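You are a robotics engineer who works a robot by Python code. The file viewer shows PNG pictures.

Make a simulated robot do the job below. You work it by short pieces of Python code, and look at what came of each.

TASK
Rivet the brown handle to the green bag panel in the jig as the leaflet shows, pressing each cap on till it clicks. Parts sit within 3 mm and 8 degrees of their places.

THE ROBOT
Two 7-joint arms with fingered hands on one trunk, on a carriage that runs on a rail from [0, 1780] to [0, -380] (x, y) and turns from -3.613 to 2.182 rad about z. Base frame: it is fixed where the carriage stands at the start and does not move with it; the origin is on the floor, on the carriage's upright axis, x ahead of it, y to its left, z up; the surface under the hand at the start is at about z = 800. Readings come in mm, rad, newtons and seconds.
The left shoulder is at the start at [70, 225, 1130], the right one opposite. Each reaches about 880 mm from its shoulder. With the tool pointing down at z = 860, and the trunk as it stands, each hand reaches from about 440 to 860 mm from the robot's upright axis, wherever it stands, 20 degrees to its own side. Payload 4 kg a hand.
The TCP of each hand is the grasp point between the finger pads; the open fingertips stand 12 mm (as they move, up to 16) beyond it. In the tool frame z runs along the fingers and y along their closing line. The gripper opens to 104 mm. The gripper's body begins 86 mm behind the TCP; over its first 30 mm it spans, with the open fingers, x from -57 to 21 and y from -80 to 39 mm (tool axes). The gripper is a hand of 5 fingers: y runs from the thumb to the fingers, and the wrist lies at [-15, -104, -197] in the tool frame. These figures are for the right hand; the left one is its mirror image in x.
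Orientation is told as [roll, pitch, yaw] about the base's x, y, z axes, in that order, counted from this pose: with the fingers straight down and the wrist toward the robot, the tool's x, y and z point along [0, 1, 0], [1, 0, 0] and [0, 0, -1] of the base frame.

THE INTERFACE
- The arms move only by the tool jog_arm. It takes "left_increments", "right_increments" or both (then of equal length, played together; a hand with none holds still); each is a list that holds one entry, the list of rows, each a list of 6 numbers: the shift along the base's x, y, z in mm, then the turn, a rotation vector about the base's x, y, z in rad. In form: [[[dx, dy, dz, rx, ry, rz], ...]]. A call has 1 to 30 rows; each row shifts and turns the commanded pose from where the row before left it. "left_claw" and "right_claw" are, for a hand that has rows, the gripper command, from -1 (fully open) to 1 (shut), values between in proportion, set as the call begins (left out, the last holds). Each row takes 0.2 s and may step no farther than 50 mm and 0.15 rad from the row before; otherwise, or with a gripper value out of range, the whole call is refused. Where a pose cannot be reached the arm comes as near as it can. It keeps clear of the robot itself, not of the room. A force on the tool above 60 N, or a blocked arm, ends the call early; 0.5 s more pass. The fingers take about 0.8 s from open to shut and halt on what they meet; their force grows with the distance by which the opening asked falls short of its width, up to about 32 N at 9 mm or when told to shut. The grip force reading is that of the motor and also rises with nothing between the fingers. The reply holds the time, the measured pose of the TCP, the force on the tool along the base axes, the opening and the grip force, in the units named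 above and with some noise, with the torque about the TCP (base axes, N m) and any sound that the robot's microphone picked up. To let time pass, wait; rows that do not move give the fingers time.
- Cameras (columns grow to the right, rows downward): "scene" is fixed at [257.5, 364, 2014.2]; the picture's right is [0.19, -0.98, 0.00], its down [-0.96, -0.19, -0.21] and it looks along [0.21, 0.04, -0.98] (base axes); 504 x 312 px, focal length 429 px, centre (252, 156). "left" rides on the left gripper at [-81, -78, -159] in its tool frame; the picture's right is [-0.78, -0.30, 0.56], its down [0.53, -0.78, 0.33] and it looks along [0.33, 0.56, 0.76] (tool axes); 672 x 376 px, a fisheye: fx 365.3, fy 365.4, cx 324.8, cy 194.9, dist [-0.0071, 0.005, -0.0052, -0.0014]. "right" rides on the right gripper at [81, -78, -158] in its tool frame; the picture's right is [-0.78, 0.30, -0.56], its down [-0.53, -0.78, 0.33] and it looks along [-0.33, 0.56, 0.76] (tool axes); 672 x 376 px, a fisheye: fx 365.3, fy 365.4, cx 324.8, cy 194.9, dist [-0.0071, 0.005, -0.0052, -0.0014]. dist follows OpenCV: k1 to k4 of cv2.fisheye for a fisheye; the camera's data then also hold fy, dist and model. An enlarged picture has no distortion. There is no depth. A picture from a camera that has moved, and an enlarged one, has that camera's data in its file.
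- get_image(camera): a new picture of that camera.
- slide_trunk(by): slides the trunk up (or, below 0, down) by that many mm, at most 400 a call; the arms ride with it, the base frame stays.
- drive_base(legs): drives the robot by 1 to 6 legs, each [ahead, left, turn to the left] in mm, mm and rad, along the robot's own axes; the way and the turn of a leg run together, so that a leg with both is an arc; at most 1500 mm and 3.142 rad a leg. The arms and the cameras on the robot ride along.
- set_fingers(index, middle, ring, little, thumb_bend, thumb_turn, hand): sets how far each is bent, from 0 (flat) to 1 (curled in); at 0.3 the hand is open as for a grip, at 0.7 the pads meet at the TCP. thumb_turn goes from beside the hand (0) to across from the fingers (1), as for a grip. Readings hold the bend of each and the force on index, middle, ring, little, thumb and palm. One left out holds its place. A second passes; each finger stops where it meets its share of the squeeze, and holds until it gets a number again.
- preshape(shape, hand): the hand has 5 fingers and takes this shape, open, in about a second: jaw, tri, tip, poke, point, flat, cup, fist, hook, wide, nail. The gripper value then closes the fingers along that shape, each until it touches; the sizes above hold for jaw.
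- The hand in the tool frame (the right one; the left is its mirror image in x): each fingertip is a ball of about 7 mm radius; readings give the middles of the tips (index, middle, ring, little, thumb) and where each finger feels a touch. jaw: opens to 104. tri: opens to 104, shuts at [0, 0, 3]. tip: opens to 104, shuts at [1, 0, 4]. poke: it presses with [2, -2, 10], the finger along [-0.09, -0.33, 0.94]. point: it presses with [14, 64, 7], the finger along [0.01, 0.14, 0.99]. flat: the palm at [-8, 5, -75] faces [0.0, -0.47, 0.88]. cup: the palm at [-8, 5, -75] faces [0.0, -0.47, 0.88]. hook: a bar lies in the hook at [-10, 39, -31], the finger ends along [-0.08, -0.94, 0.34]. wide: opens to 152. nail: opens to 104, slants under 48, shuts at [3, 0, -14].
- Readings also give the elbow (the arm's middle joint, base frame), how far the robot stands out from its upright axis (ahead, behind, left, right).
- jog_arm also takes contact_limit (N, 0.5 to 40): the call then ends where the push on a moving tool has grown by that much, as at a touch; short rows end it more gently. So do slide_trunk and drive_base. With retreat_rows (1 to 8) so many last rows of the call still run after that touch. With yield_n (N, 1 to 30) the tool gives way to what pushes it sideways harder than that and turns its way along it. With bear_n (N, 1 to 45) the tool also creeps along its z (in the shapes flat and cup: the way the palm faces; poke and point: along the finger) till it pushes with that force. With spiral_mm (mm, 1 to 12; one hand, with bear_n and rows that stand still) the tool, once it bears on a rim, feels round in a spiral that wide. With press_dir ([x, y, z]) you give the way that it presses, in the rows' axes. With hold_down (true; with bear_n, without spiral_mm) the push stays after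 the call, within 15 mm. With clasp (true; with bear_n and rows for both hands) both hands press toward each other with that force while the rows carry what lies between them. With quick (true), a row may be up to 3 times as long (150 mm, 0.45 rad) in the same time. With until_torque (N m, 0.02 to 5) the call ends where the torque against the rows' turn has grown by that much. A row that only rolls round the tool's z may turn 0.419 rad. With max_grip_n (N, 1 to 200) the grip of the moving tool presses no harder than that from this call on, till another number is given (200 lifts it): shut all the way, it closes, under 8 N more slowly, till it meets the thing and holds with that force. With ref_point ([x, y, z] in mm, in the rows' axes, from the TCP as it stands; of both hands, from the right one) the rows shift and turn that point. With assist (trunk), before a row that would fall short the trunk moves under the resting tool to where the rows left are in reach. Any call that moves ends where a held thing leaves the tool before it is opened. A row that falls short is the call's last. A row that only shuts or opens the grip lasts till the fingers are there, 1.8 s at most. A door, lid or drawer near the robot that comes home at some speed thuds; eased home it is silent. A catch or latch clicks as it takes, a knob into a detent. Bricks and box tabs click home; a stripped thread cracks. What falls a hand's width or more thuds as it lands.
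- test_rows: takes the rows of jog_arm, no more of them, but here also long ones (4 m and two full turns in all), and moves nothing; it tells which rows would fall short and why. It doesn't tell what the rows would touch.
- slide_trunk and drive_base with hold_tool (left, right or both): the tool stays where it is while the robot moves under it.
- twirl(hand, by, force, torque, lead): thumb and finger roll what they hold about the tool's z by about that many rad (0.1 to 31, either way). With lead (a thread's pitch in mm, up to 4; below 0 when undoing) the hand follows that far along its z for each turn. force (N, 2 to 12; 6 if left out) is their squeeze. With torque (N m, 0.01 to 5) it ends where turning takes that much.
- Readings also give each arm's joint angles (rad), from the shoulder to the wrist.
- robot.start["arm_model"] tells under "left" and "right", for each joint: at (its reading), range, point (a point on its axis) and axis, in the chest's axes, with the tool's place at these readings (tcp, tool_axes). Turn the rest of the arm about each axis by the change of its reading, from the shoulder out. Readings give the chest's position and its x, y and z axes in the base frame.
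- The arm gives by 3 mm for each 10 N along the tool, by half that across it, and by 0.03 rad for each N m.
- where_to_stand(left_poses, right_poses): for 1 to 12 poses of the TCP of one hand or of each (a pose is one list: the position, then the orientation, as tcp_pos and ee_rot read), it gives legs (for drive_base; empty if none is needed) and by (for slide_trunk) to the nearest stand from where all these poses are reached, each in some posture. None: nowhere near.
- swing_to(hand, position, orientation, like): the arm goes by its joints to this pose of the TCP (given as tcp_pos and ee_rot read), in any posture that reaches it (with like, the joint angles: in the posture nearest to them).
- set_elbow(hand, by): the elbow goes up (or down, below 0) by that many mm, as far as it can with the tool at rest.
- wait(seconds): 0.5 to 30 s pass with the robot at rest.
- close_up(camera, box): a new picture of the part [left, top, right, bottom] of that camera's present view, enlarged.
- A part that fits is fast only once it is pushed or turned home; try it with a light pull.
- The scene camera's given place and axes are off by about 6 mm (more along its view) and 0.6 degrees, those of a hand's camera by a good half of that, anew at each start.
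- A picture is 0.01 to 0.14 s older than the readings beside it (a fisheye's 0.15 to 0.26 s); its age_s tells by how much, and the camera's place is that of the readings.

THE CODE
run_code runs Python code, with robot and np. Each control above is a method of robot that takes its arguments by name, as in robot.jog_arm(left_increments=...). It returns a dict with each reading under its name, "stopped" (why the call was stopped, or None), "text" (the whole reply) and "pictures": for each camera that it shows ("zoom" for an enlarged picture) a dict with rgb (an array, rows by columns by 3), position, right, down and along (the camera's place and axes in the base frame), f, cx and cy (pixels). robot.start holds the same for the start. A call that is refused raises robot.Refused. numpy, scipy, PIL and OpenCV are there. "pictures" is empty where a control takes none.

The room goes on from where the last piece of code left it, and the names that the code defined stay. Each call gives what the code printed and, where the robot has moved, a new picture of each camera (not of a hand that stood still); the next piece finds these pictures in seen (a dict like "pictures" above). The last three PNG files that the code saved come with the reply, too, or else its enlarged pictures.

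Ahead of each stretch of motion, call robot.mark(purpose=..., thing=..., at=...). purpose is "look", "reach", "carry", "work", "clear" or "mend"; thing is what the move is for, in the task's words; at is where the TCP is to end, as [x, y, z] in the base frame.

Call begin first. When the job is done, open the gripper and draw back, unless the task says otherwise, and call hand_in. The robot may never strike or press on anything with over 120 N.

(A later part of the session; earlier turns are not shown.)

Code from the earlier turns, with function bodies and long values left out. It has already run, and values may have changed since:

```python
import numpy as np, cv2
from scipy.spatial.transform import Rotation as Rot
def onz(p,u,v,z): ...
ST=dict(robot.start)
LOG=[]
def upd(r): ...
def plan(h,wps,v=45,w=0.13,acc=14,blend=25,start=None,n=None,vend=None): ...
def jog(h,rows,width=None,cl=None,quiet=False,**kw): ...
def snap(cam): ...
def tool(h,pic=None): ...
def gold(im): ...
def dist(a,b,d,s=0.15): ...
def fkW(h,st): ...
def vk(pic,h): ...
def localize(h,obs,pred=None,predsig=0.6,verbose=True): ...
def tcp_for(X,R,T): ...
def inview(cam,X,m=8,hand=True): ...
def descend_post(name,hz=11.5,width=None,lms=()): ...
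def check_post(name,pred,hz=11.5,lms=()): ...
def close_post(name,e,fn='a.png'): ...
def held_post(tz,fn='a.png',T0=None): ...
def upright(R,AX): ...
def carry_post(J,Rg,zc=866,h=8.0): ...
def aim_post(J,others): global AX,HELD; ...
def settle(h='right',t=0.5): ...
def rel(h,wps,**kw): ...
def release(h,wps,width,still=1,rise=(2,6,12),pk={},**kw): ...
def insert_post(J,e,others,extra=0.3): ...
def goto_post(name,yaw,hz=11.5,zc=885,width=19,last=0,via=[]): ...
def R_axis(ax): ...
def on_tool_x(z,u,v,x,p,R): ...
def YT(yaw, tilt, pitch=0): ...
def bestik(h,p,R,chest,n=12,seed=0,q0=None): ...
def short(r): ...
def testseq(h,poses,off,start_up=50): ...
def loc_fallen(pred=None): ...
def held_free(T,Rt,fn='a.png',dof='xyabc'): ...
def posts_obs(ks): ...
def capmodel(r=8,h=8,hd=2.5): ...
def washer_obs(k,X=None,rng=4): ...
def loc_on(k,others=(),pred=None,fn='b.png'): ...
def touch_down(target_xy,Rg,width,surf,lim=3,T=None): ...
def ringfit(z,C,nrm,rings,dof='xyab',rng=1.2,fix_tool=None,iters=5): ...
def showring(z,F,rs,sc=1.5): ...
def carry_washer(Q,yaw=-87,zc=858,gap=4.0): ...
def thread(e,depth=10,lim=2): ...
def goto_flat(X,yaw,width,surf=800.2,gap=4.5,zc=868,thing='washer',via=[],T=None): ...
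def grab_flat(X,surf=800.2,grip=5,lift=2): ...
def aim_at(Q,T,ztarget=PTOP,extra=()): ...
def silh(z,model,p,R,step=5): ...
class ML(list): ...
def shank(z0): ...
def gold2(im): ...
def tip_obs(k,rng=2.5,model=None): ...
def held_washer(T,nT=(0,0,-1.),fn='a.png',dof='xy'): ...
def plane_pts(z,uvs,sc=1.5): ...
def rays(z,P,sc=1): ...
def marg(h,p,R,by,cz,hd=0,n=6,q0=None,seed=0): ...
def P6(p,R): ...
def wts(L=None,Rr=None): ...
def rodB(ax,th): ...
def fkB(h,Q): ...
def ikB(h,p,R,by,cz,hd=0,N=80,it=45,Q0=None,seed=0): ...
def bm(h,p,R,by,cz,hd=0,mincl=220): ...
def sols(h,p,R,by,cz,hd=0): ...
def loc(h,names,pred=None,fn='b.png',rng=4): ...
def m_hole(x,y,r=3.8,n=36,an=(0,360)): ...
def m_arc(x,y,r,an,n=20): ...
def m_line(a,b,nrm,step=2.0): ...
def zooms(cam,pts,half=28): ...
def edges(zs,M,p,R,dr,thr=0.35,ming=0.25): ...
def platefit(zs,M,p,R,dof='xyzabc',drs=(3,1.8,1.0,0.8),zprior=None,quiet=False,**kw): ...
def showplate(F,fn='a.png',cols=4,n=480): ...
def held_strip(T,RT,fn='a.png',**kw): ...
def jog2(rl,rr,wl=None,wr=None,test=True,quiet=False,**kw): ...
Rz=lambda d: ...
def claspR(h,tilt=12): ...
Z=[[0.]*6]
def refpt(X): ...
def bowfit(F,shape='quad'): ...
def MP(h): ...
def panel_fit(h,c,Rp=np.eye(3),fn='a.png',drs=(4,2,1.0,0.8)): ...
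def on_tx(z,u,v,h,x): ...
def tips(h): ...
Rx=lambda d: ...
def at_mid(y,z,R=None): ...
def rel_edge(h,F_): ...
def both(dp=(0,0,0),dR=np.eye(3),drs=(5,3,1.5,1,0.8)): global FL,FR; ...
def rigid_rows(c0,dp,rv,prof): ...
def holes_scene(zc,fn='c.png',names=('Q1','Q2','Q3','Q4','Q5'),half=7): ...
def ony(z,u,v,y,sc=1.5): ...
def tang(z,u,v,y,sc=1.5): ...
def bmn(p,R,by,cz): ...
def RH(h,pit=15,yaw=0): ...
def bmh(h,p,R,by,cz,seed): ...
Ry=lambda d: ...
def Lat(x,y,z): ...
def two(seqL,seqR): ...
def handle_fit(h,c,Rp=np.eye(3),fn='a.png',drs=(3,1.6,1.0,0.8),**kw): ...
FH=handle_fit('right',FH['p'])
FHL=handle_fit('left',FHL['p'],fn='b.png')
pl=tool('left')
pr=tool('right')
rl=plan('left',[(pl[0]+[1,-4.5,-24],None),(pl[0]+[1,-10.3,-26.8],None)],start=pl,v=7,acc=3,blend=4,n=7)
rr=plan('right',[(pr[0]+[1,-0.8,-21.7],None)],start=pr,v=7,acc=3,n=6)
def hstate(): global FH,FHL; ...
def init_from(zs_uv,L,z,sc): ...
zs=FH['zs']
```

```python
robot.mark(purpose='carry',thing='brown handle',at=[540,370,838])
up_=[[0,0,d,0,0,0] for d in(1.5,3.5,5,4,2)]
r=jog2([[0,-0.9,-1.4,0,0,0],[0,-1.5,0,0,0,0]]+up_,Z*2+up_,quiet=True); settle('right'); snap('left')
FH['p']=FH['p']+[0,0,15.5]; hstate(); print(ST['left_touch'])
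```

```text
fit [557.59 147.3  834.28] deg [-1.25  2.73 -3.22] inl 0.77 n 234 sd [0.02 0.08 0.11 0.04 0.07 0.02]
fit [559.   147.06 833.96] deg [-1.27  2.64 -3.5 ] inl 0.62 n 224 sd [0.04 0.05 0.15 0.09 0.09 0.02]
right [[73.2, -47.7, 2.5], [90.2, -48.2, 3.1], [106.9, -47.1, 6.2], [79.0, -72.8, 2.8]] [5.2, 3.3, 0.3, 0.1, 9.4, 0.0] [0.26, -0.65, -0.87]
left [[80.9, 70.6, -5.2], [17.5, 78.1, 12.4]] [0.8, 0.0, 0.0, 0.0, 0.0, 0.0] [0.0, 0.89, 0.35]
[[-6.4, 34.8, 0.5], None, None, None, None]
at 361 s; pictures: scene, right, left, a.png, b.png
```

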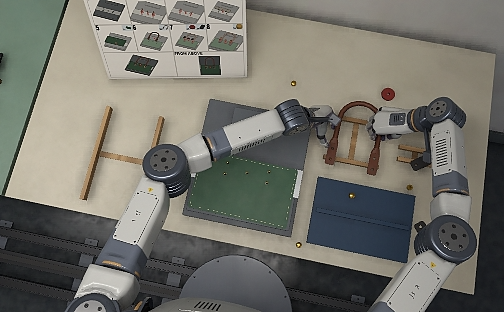

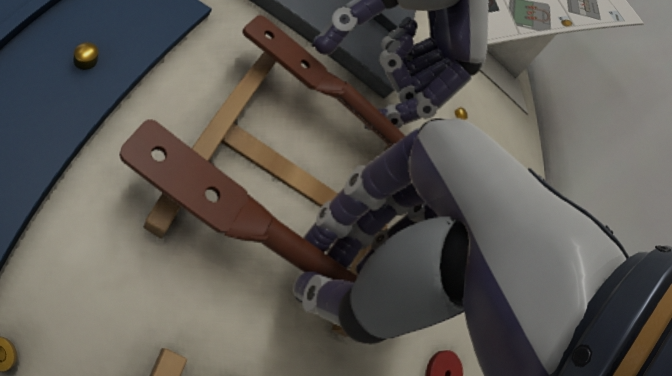

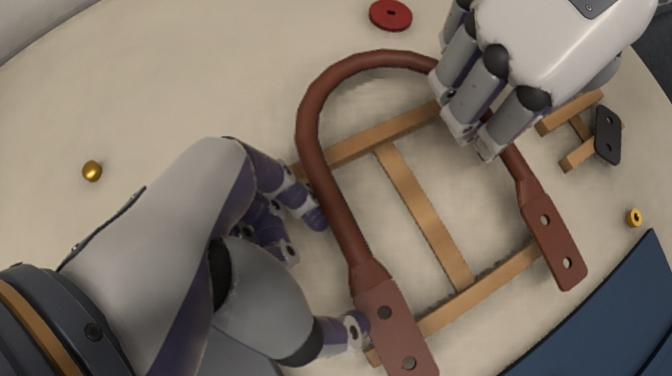

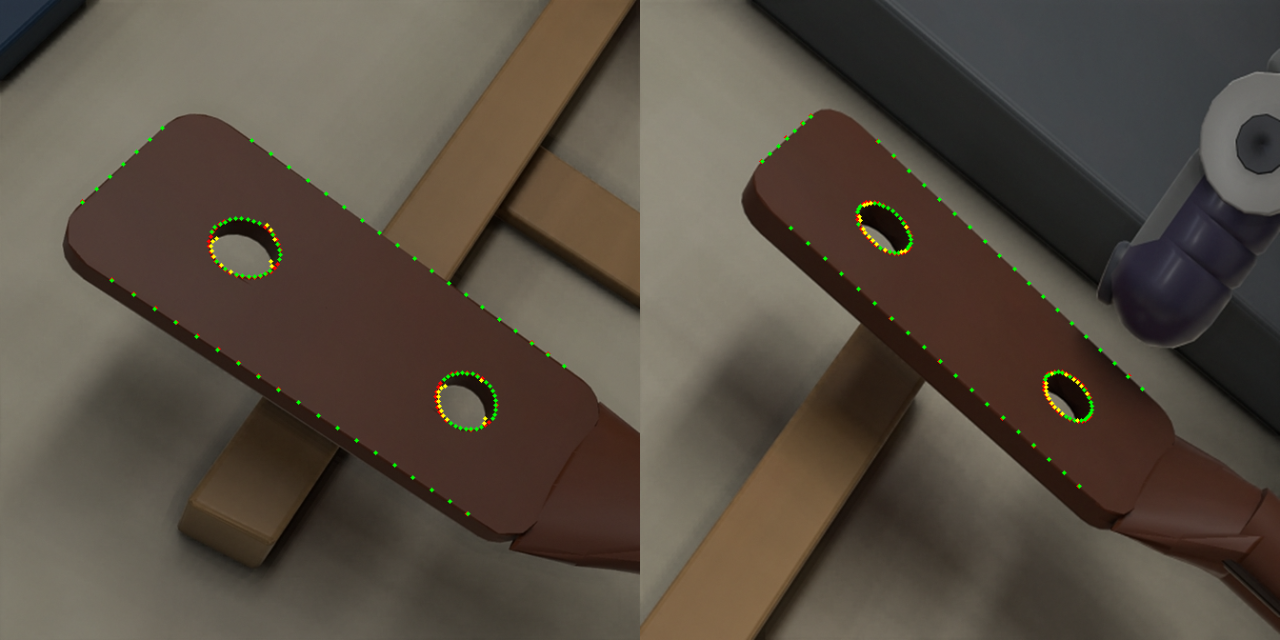

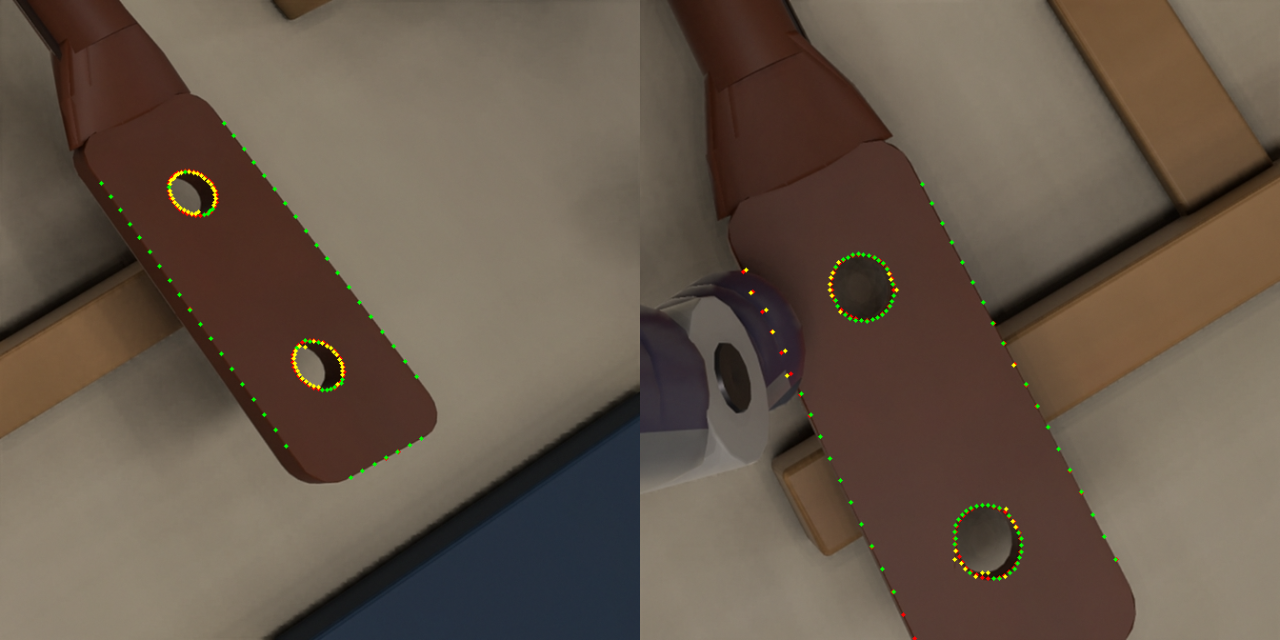

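```python
settle('right',1.0); snap('left'); hstate(); print(ST['time_s'],ST['left_touch'],ST['right_touch'])
```

```text
fit [557.09 146.79 833.77] deg [-1.47  2.51 -2.85] inl 0.79 n 234 sd [0.02 0.08 0.1  0.04 0.06 0.02]
fit [558.71 146.44 833.6 ] deg [-1.57  2.47 -3.15] inl 0.6 n 224 sd [0.04 0.05 0.16 0.09 0.09 0.02]
right [[73.3, -47.6, 2.6], [90.4, -48.2, 3.2], [107.1, -47.2, 6.2], [79.0, -72.7, 2.8]] [5.1, 3.7, 0.2, 0.0, 9.6, 0.0] [0.07, -0.59, -0.21]
left [[79.7, 70.1, -4.9], [18.4, 78.6, 13.3]] [0.6, 0.0, 0.1, 0.1, 0.0, 0.0] [0.1, 0.73, 0.09]
361.7 [[-7.1, 34.1, 0.0], None, None, None, None] [[7.6, 4.1, 3.5], [-10.9, 3.2, 3.2], None, None, [-0.1, -10.4, 2.8]]
at 362 s; pictures: scene, a.png, b.png
```

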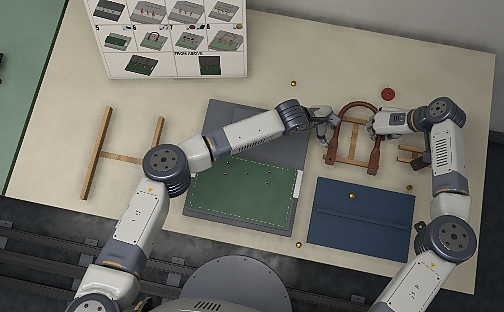

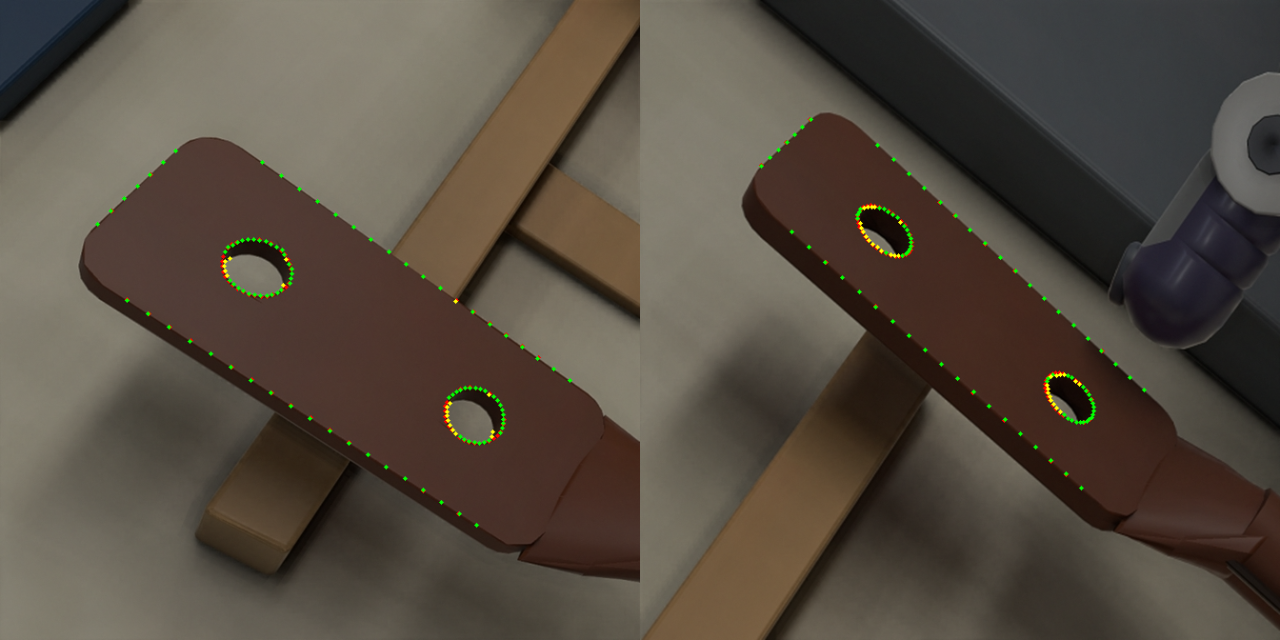

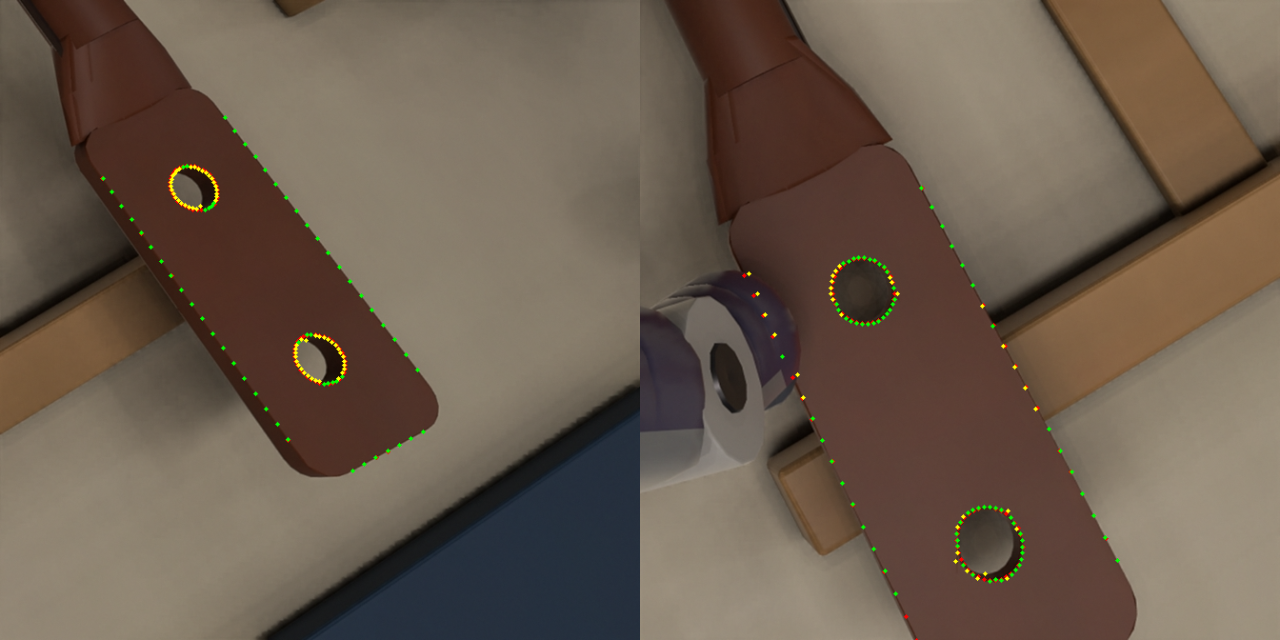

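```python
c0=np.array([557.8,146.6,833.7]); c1=np.array([459.6,146.6,853.5]); rv=np.radians([1.5,-2.5,2.5])
a,b=rigid_rows(c0,[-3,0,12],rv*0.3,[1,2,2]); 
prof=np.array([2,4,6,7,7,7,7,7,6,4,2,1.]); u=np.r_[0,np.cumsum(prof)]/prof.sum()
def two_path(c0,cs,rvs):
    out=[]
    for h in('left','right'):
        p=np.array(ST[h+'_tcp_pos']); P=[c+Rot.from_rotvec(v).apply(p-c0) for c,v in zip(cs,rvs)]
        out.append([list(np.r_[P[i+1]-P[i],(Rot.from_rotvec(rvs[i+1])*Rot.from_rotvec(rvs[i]).inv()).as_rotvec()]) for i in range(len(cs)-1)])
    return out
cs=[np.r_[c0[:2]+(c1-c0)[:2]*s_,c0[2]+(c1-c0)[2]*(1-(1-s_)**2.5)] for s_ in u]
rl,rr=two_path(c0,cs,[rv*s_ for s_ in u])
for i in range(3): rl[i][1]-=0.5
r=jog2(rl,rr,quiet=True); settle('right'); snap('left')
FH['p']=c1; FH['R']=Rot.from_rotvec(rv).as_matrix()@FH['R']; hstate()
```

```text
fit [460.29 146.31 854.05] deg [-1.26  0.99  0.39] inl 0.44 n 234 sd [0.04 0.14 0.19 0.08 0.06 0.03]
fit [458.95 145.28 856.07] deg [ 0.64  0.68 -0.02] inl 0.73 n 224 sd [0.03 0.06 0.18 0.1  0.09 0.02]
right [[72.6, -48.5, 3.4], [90.2, -48.2, 4.0], [107.5, -47.7, 9.4], [78.8, -72.6, 2.8]] [4.5, 3.1, 0.0, 0.0, 10.5, 0.0] [-0.14, -2.95, -0.39]
left [[79.5, 69.1, -5.7], [18.3, 77.4, 10.5]] [2.9, 0.0, 0.0, 0.0, 0.0, 0.1] [0.15, 3.28, 0.22]
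at 365 s; pictures: scene, right, left, a.png, b.png
```

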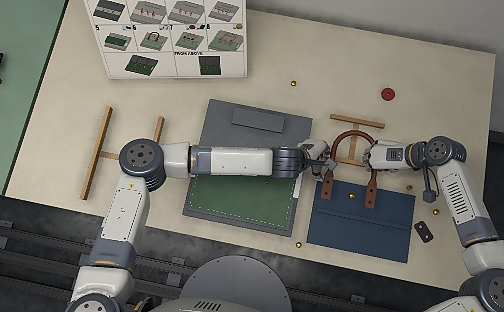

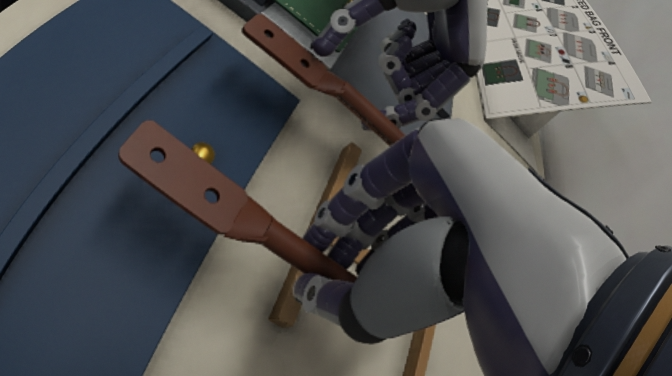

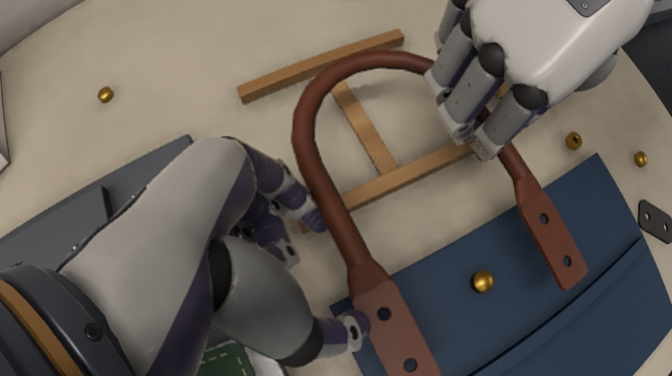

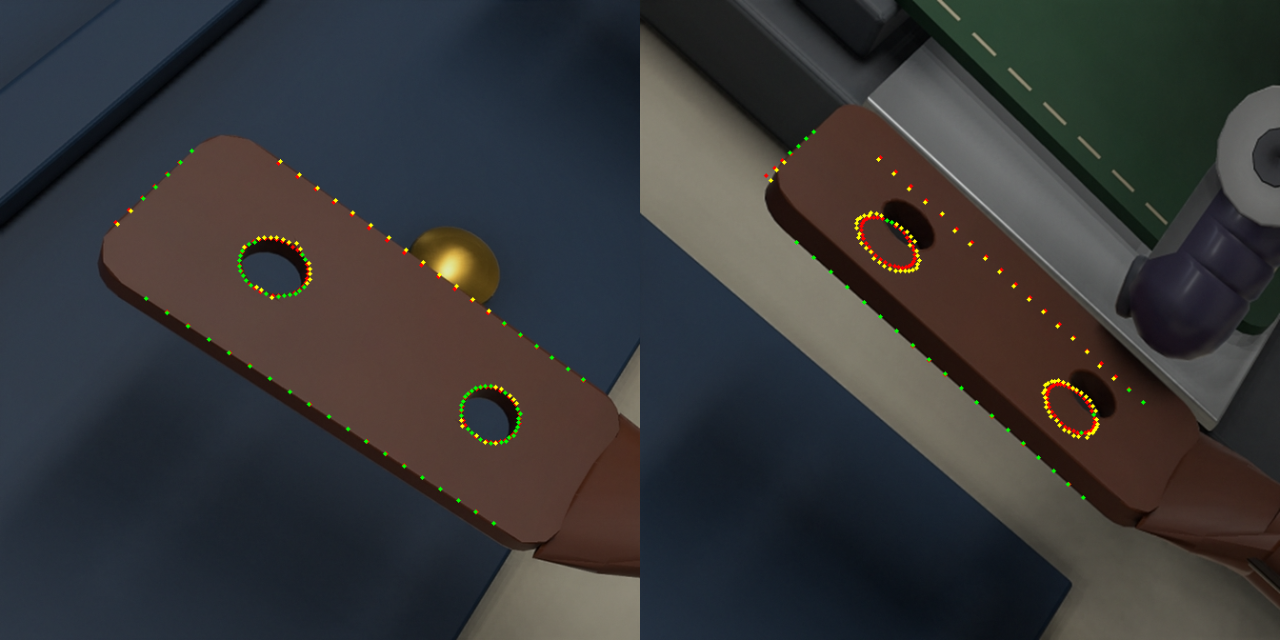

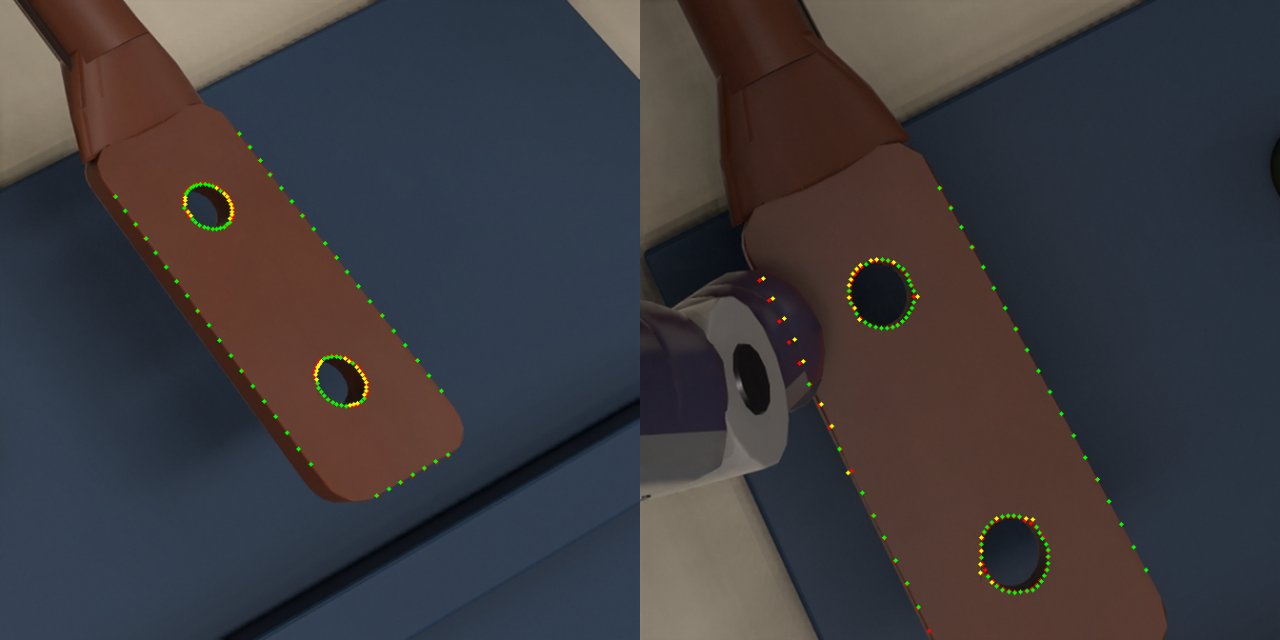

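```python
r=upd(robot.drive_base(legs=[[0,284.0,0]],contact_limit=6)); print(ST['stopped'],ST['robot x, y, heading'],ST['chest position'])
settle('right'); snap('left')
def hstate(c=None,R_=None):
    global FH,FHL
    FHL=handle_fit('left',FHL['p'] if c is None else c,FHL['R'] if R_ is None else R_,fn='b.png',drs=(4,2.5,1.5,1,0.8)); FH=handle_fit('right',FHL['p'],FHL['R'])
    for h,F_ in(('right',FH),('left',FHL)):
        p,R=tool(h); print(h,((p+np.array(ST[h+'_fingertips'])@R.T-F_['p'])@F_['R'])[[0,1,2,4] if h=='right' else [0,4]].round(1).tolist(),ST[h+'_finger forces'],ST[h+'_mean force'])
TLH=None
dpl=np.array(ST['left_tcp_pos'])-np.array(LOG[-6]['left_tcp_pos']) if False else None
hstate(FHL['p']+[0,ST['chest position'][1]-396.9,0]); holes_scene(840.4,half=12)
```

```text
None [1.0, 680.1, 0.001] [1.1, 680.9, 1193.8]
fit [460.28 429.49 852.89] deg [ 0.72 -1.05  0.3 ] inl 0.77 n 224 sd [0.03 0.05 0.18 0.11 0.11 0.02]
fit [460.02 428.66 853.28] deg [ 1.09 -1.26  0.5 ] inl 0.68 n 234 sd [0.03 0.09 0.13 0.05 0.08 0.03]
right [[72.0, -47.9, 3.1], [89.8, -48.1, 3.7], [107.2, -46.8, 7.8], [80.1, -72.3, 3.8]] [4.4, 3.6, 0.2, 0.0, 9.9, 0.0] [-0.01, -2.46, -0.27]
left [[79.1, 69.4, -5.6], [18.5, 78.0, 12.3]] [1.6, 0.0, 0.0, 0.0, 0.0, 0.0] [0.18, 2.11, -0.29]
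at 372 s; pictures: scene, right, left, b.png, a.png, c.png
```

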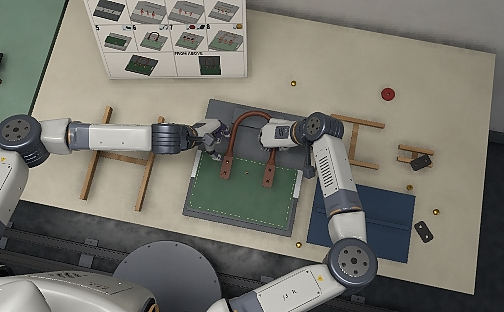

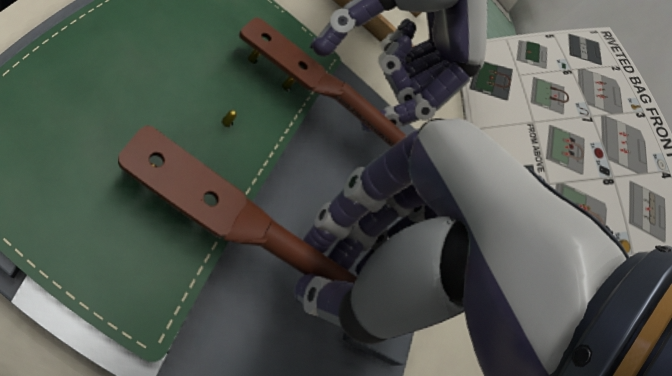

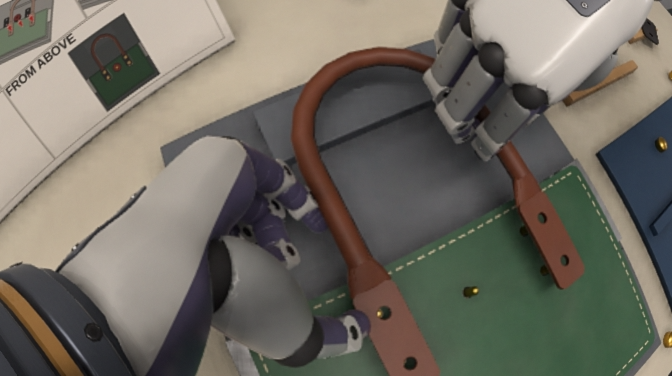

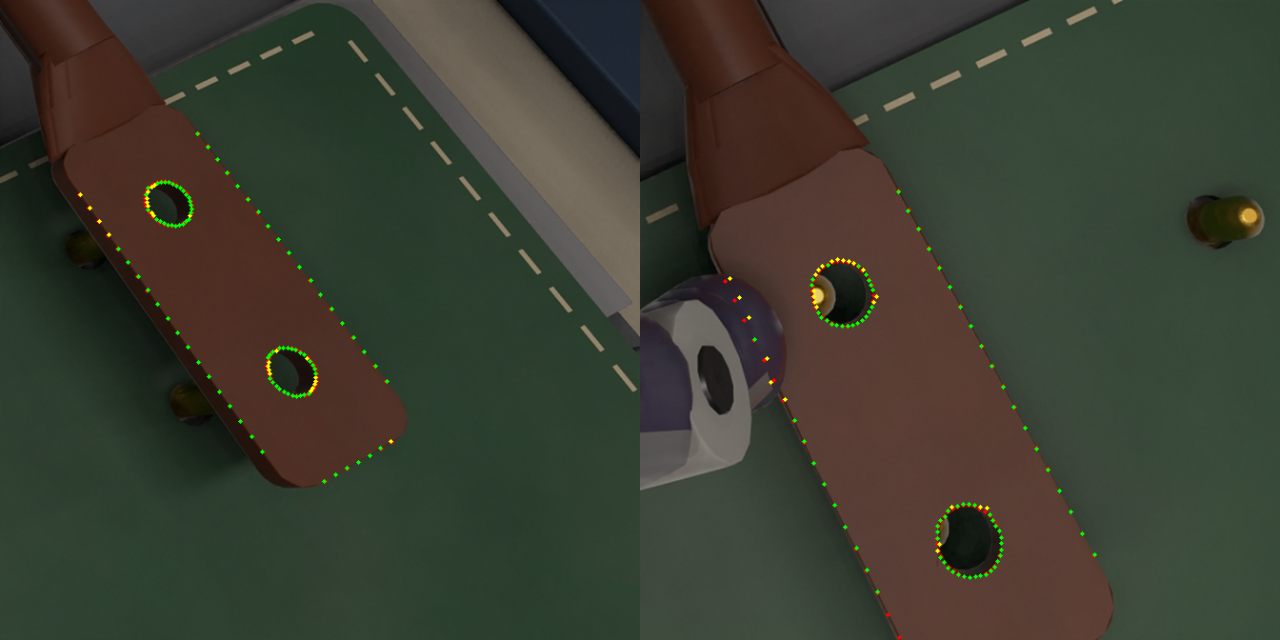

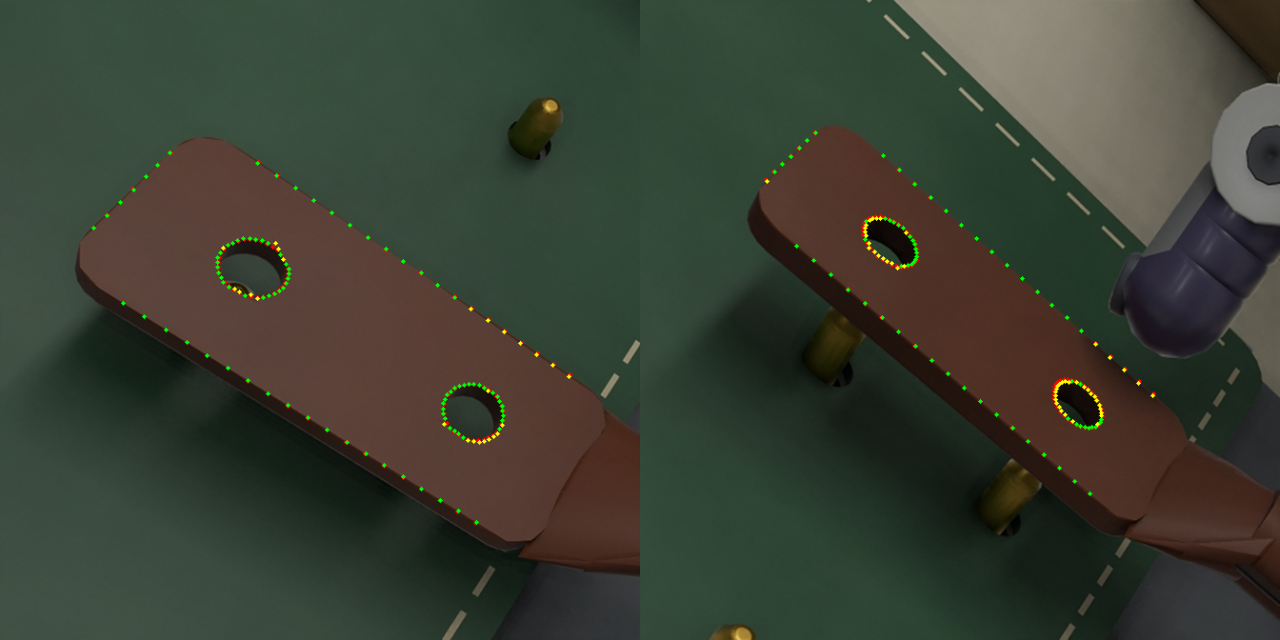

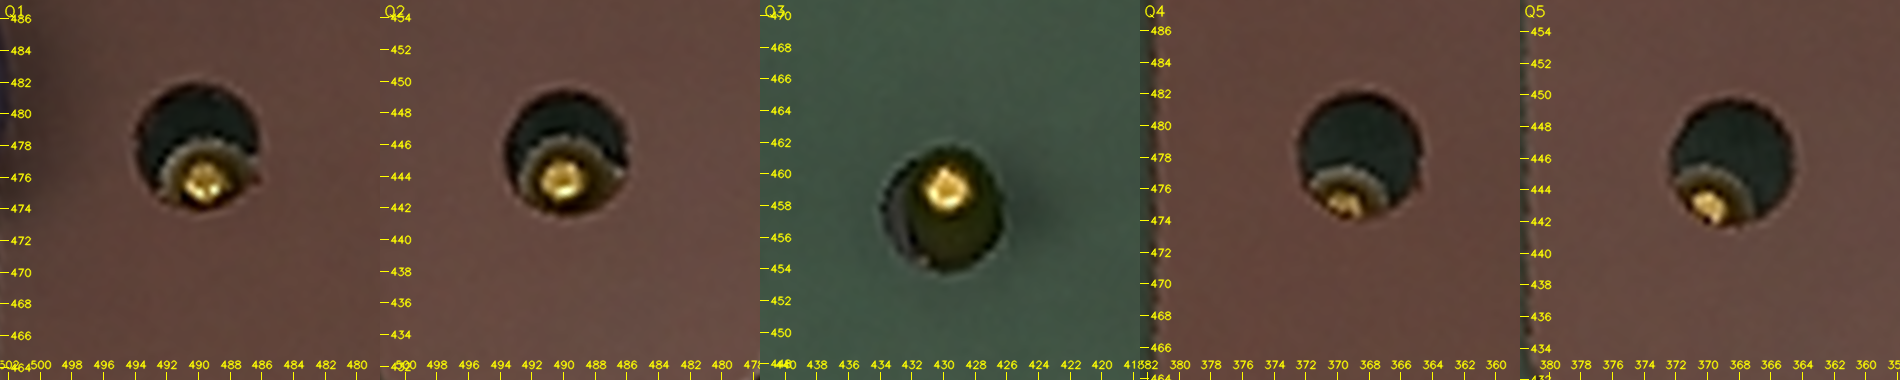

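```python
c0=np.array([459.6,428.5,853.1]); rv=np.radians([-0.9,0,-0.75])
rl,rr=rigid_rows(c0,[-0.3,1.3,-7.3],rv,[1,2,2,1])
r=jog2(rl,rr,quiet=True,contact_limit=3); settle('right'); snap('left'); print(ST['stopped'])
hstate(FHL['p']+[-0.3,1.3,-7.3],Rot.from_rotvec(rv).as_matrix()@FHL['R']); holes_scene(840.4)
```

```text
None
fit [460.09 431.45 846.98] deg [ 0.05 -0.74 -0.54] inl 0.71 n 224 sd [0.04 0.06 0.18 0.1  0.1  0.03]
fit [458.78 430.45 846.32] deg [ 0.27 -1.26 -0.59] inl 0.68 n 234 sd [0.02 0.09 0.12 0.05 0.08 0.02]
right [[72.0, -48.0, 3.4], [89.8, -48.1, 4.0], [107.1, -46.7, 8.1], [79.8, -73.6, 4.2]] [4.6, 3.5, 0.0, 0.0, 10.1, 0.1] [0.33, -2.48, -0.56]
left [[79.1, 69.2, -5.9], [18.3, 77.7, 11.5]] [2.3, 0.0, 0.0, 0.0, 0.0, 0.0] [0.02, 2.59, 0.05]
at 373 s; pictures: scene, right, left, b.png, a.png, c.png
```

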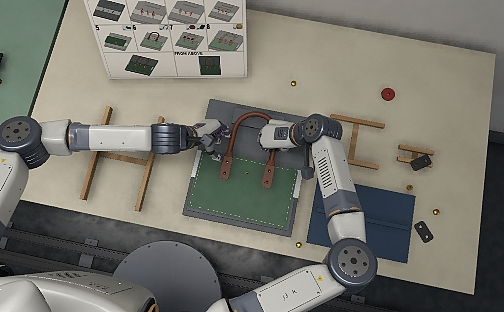

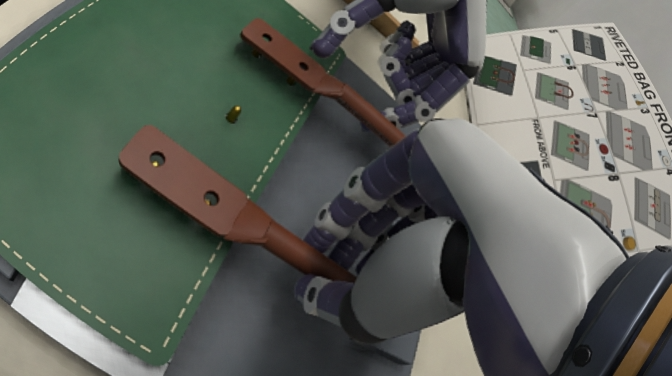

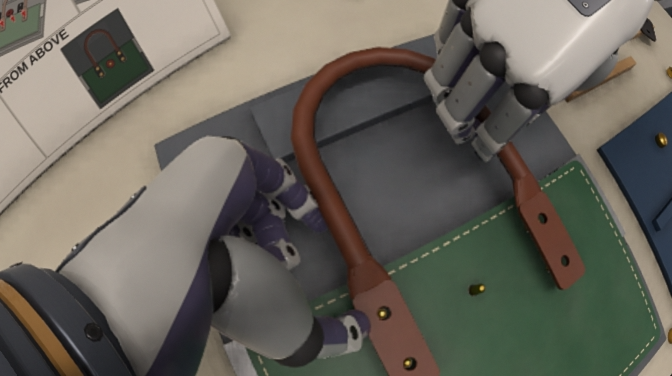

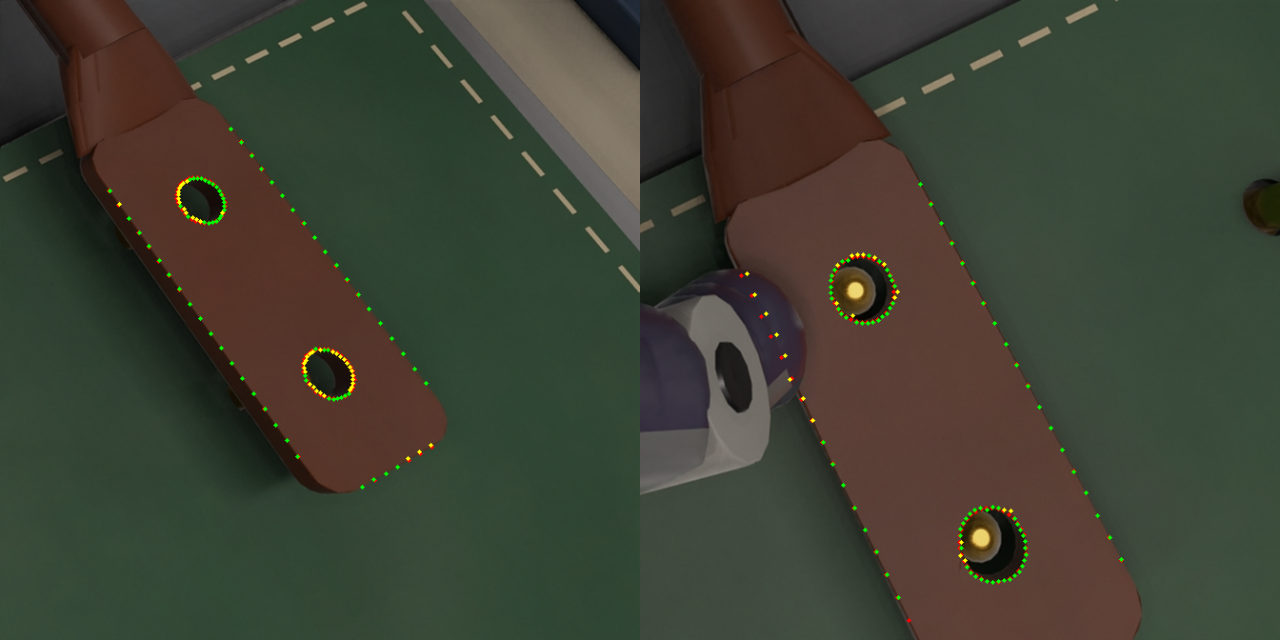

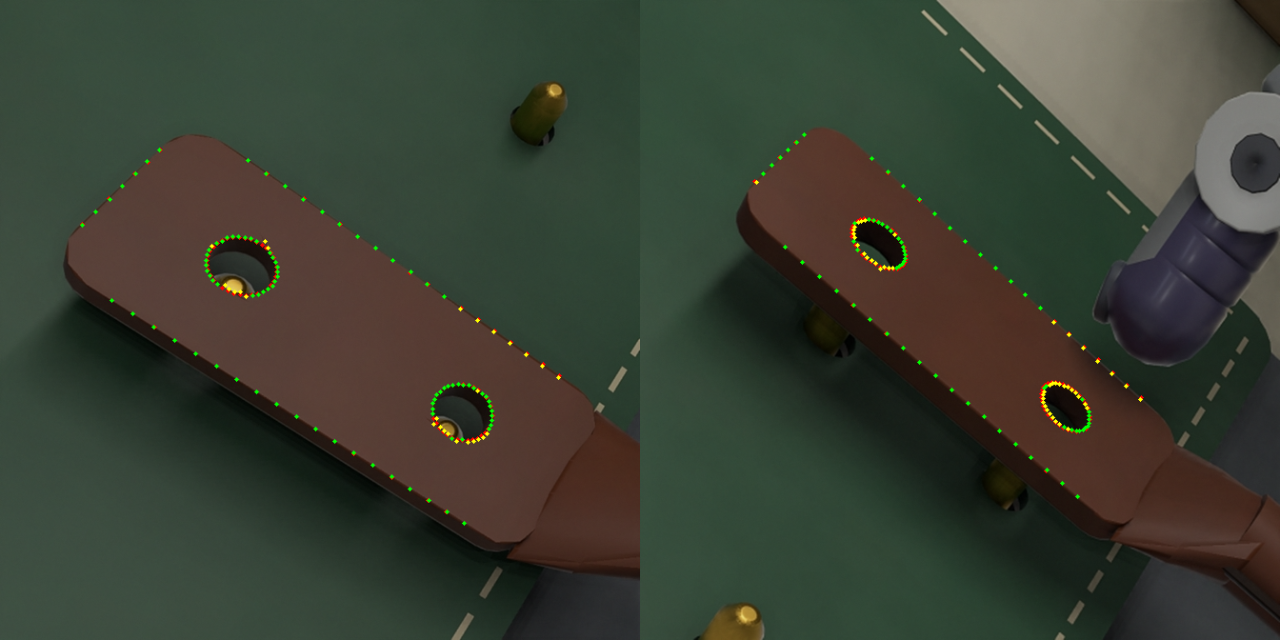

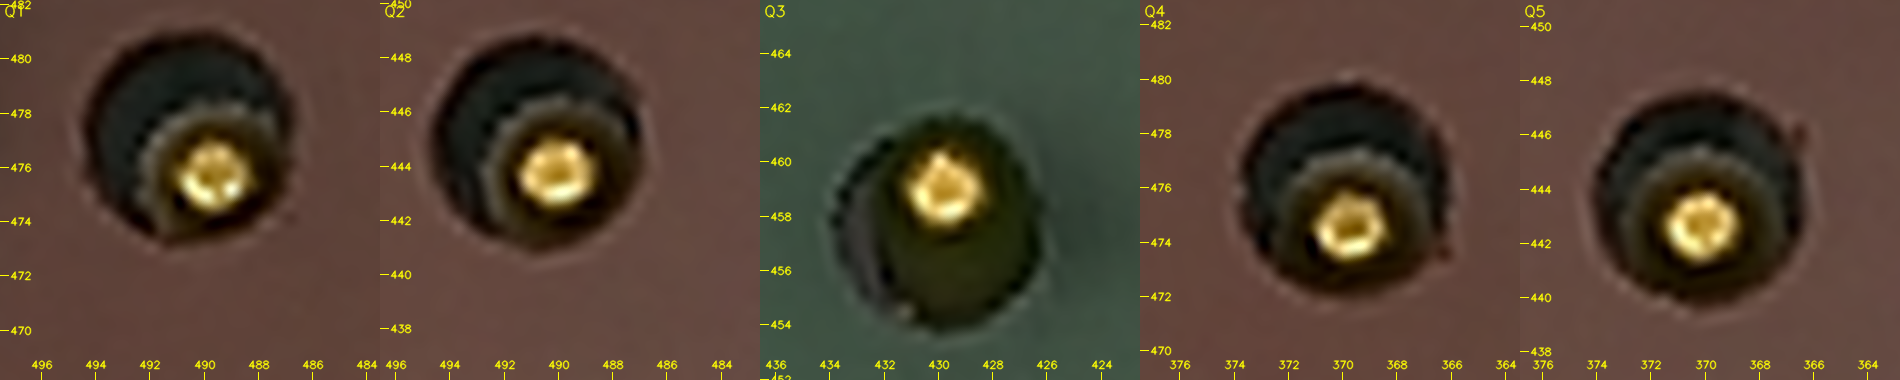

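```python
dn=[[-0.1,-0.15,-1.8,0,0,0]]+[[0,0,-2,0,0,0]]*2+[[0,0,-2.8,0,0,0]]*3
r=jog2(dn,dn,contact_limit=2.5); settle('right'); snap('left')
hstate(FHL['p']+[0,0,-14]); holes_scene(836)
```

```text
left t 375.1 p [509.5, 504.1, 838.8] rpy [-0.533, 0.253, -0.143] F [0.2, 0.9, -1.7] w 50.0 g 0.1 ff [1.3, 0.0, 0.0, 0.0, 0.0, 0.1] idx [ 0.1 30.9  3.9] th [ -0.1 -32.9   3.1] stop None
right t 375.1 p [538.5, 372.2, 840.3] rpy [-0.012, -0.017, 1.615] F [0.8, -1.2, -0.5] w 6.7 g 10.3 ff [4.6, 3.9, 0.0, 0.0, 9.6, 0.0] idx [6.3 8.6 3.9] th [ -0.4 -16.8   3.6] stop None
   > left_touch: [[-6.0, 35.3, -2.1], -, -, -, -]
   > right_touch: [[6.3, 2.7, 3.1], [-10.9, 2.0, 2.0], -, -, [0.2, -10.8, 2.8]]
   > left joints allow a turn about the tool's z of: [0.698, -1.396]
   > right joints allow a turn about the tool's z of: [0.873, -1.92]
fit [459.86 429.08 835.31] deg [ 0.62 -0.31 -0.78] inl 0.63 n 224 sd [0.03 0.05 0.15 0.09 0.11 0.02]
fit [460.52 430.61 834.33] deg [ 0.8  -0.25 -0.71] inl 0.57 n 234 sd [0.03 0.09 0.13 0.06 0.08 0.02]
right [[72.1, -48.0, 2.7], [89.9, -48.0, 3.6], [107.2, -46.4, 7.9], [78.1, -72.5, 3.4]] [5.0, 3.4, 0.1, 0.0, 9.4, 0.1] [-0.42, -1.29, 0.15]
left [[80.2, 69.4, -7.3], [17.5, 77.7, 10.4]] [1.2, 0.0, 0.1, 0.0, 0.0, 0.0] [-0.1, 1.4, -0.53]
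at 376 s; pictures: scene, right, left, b.png, a.png, c.png
```

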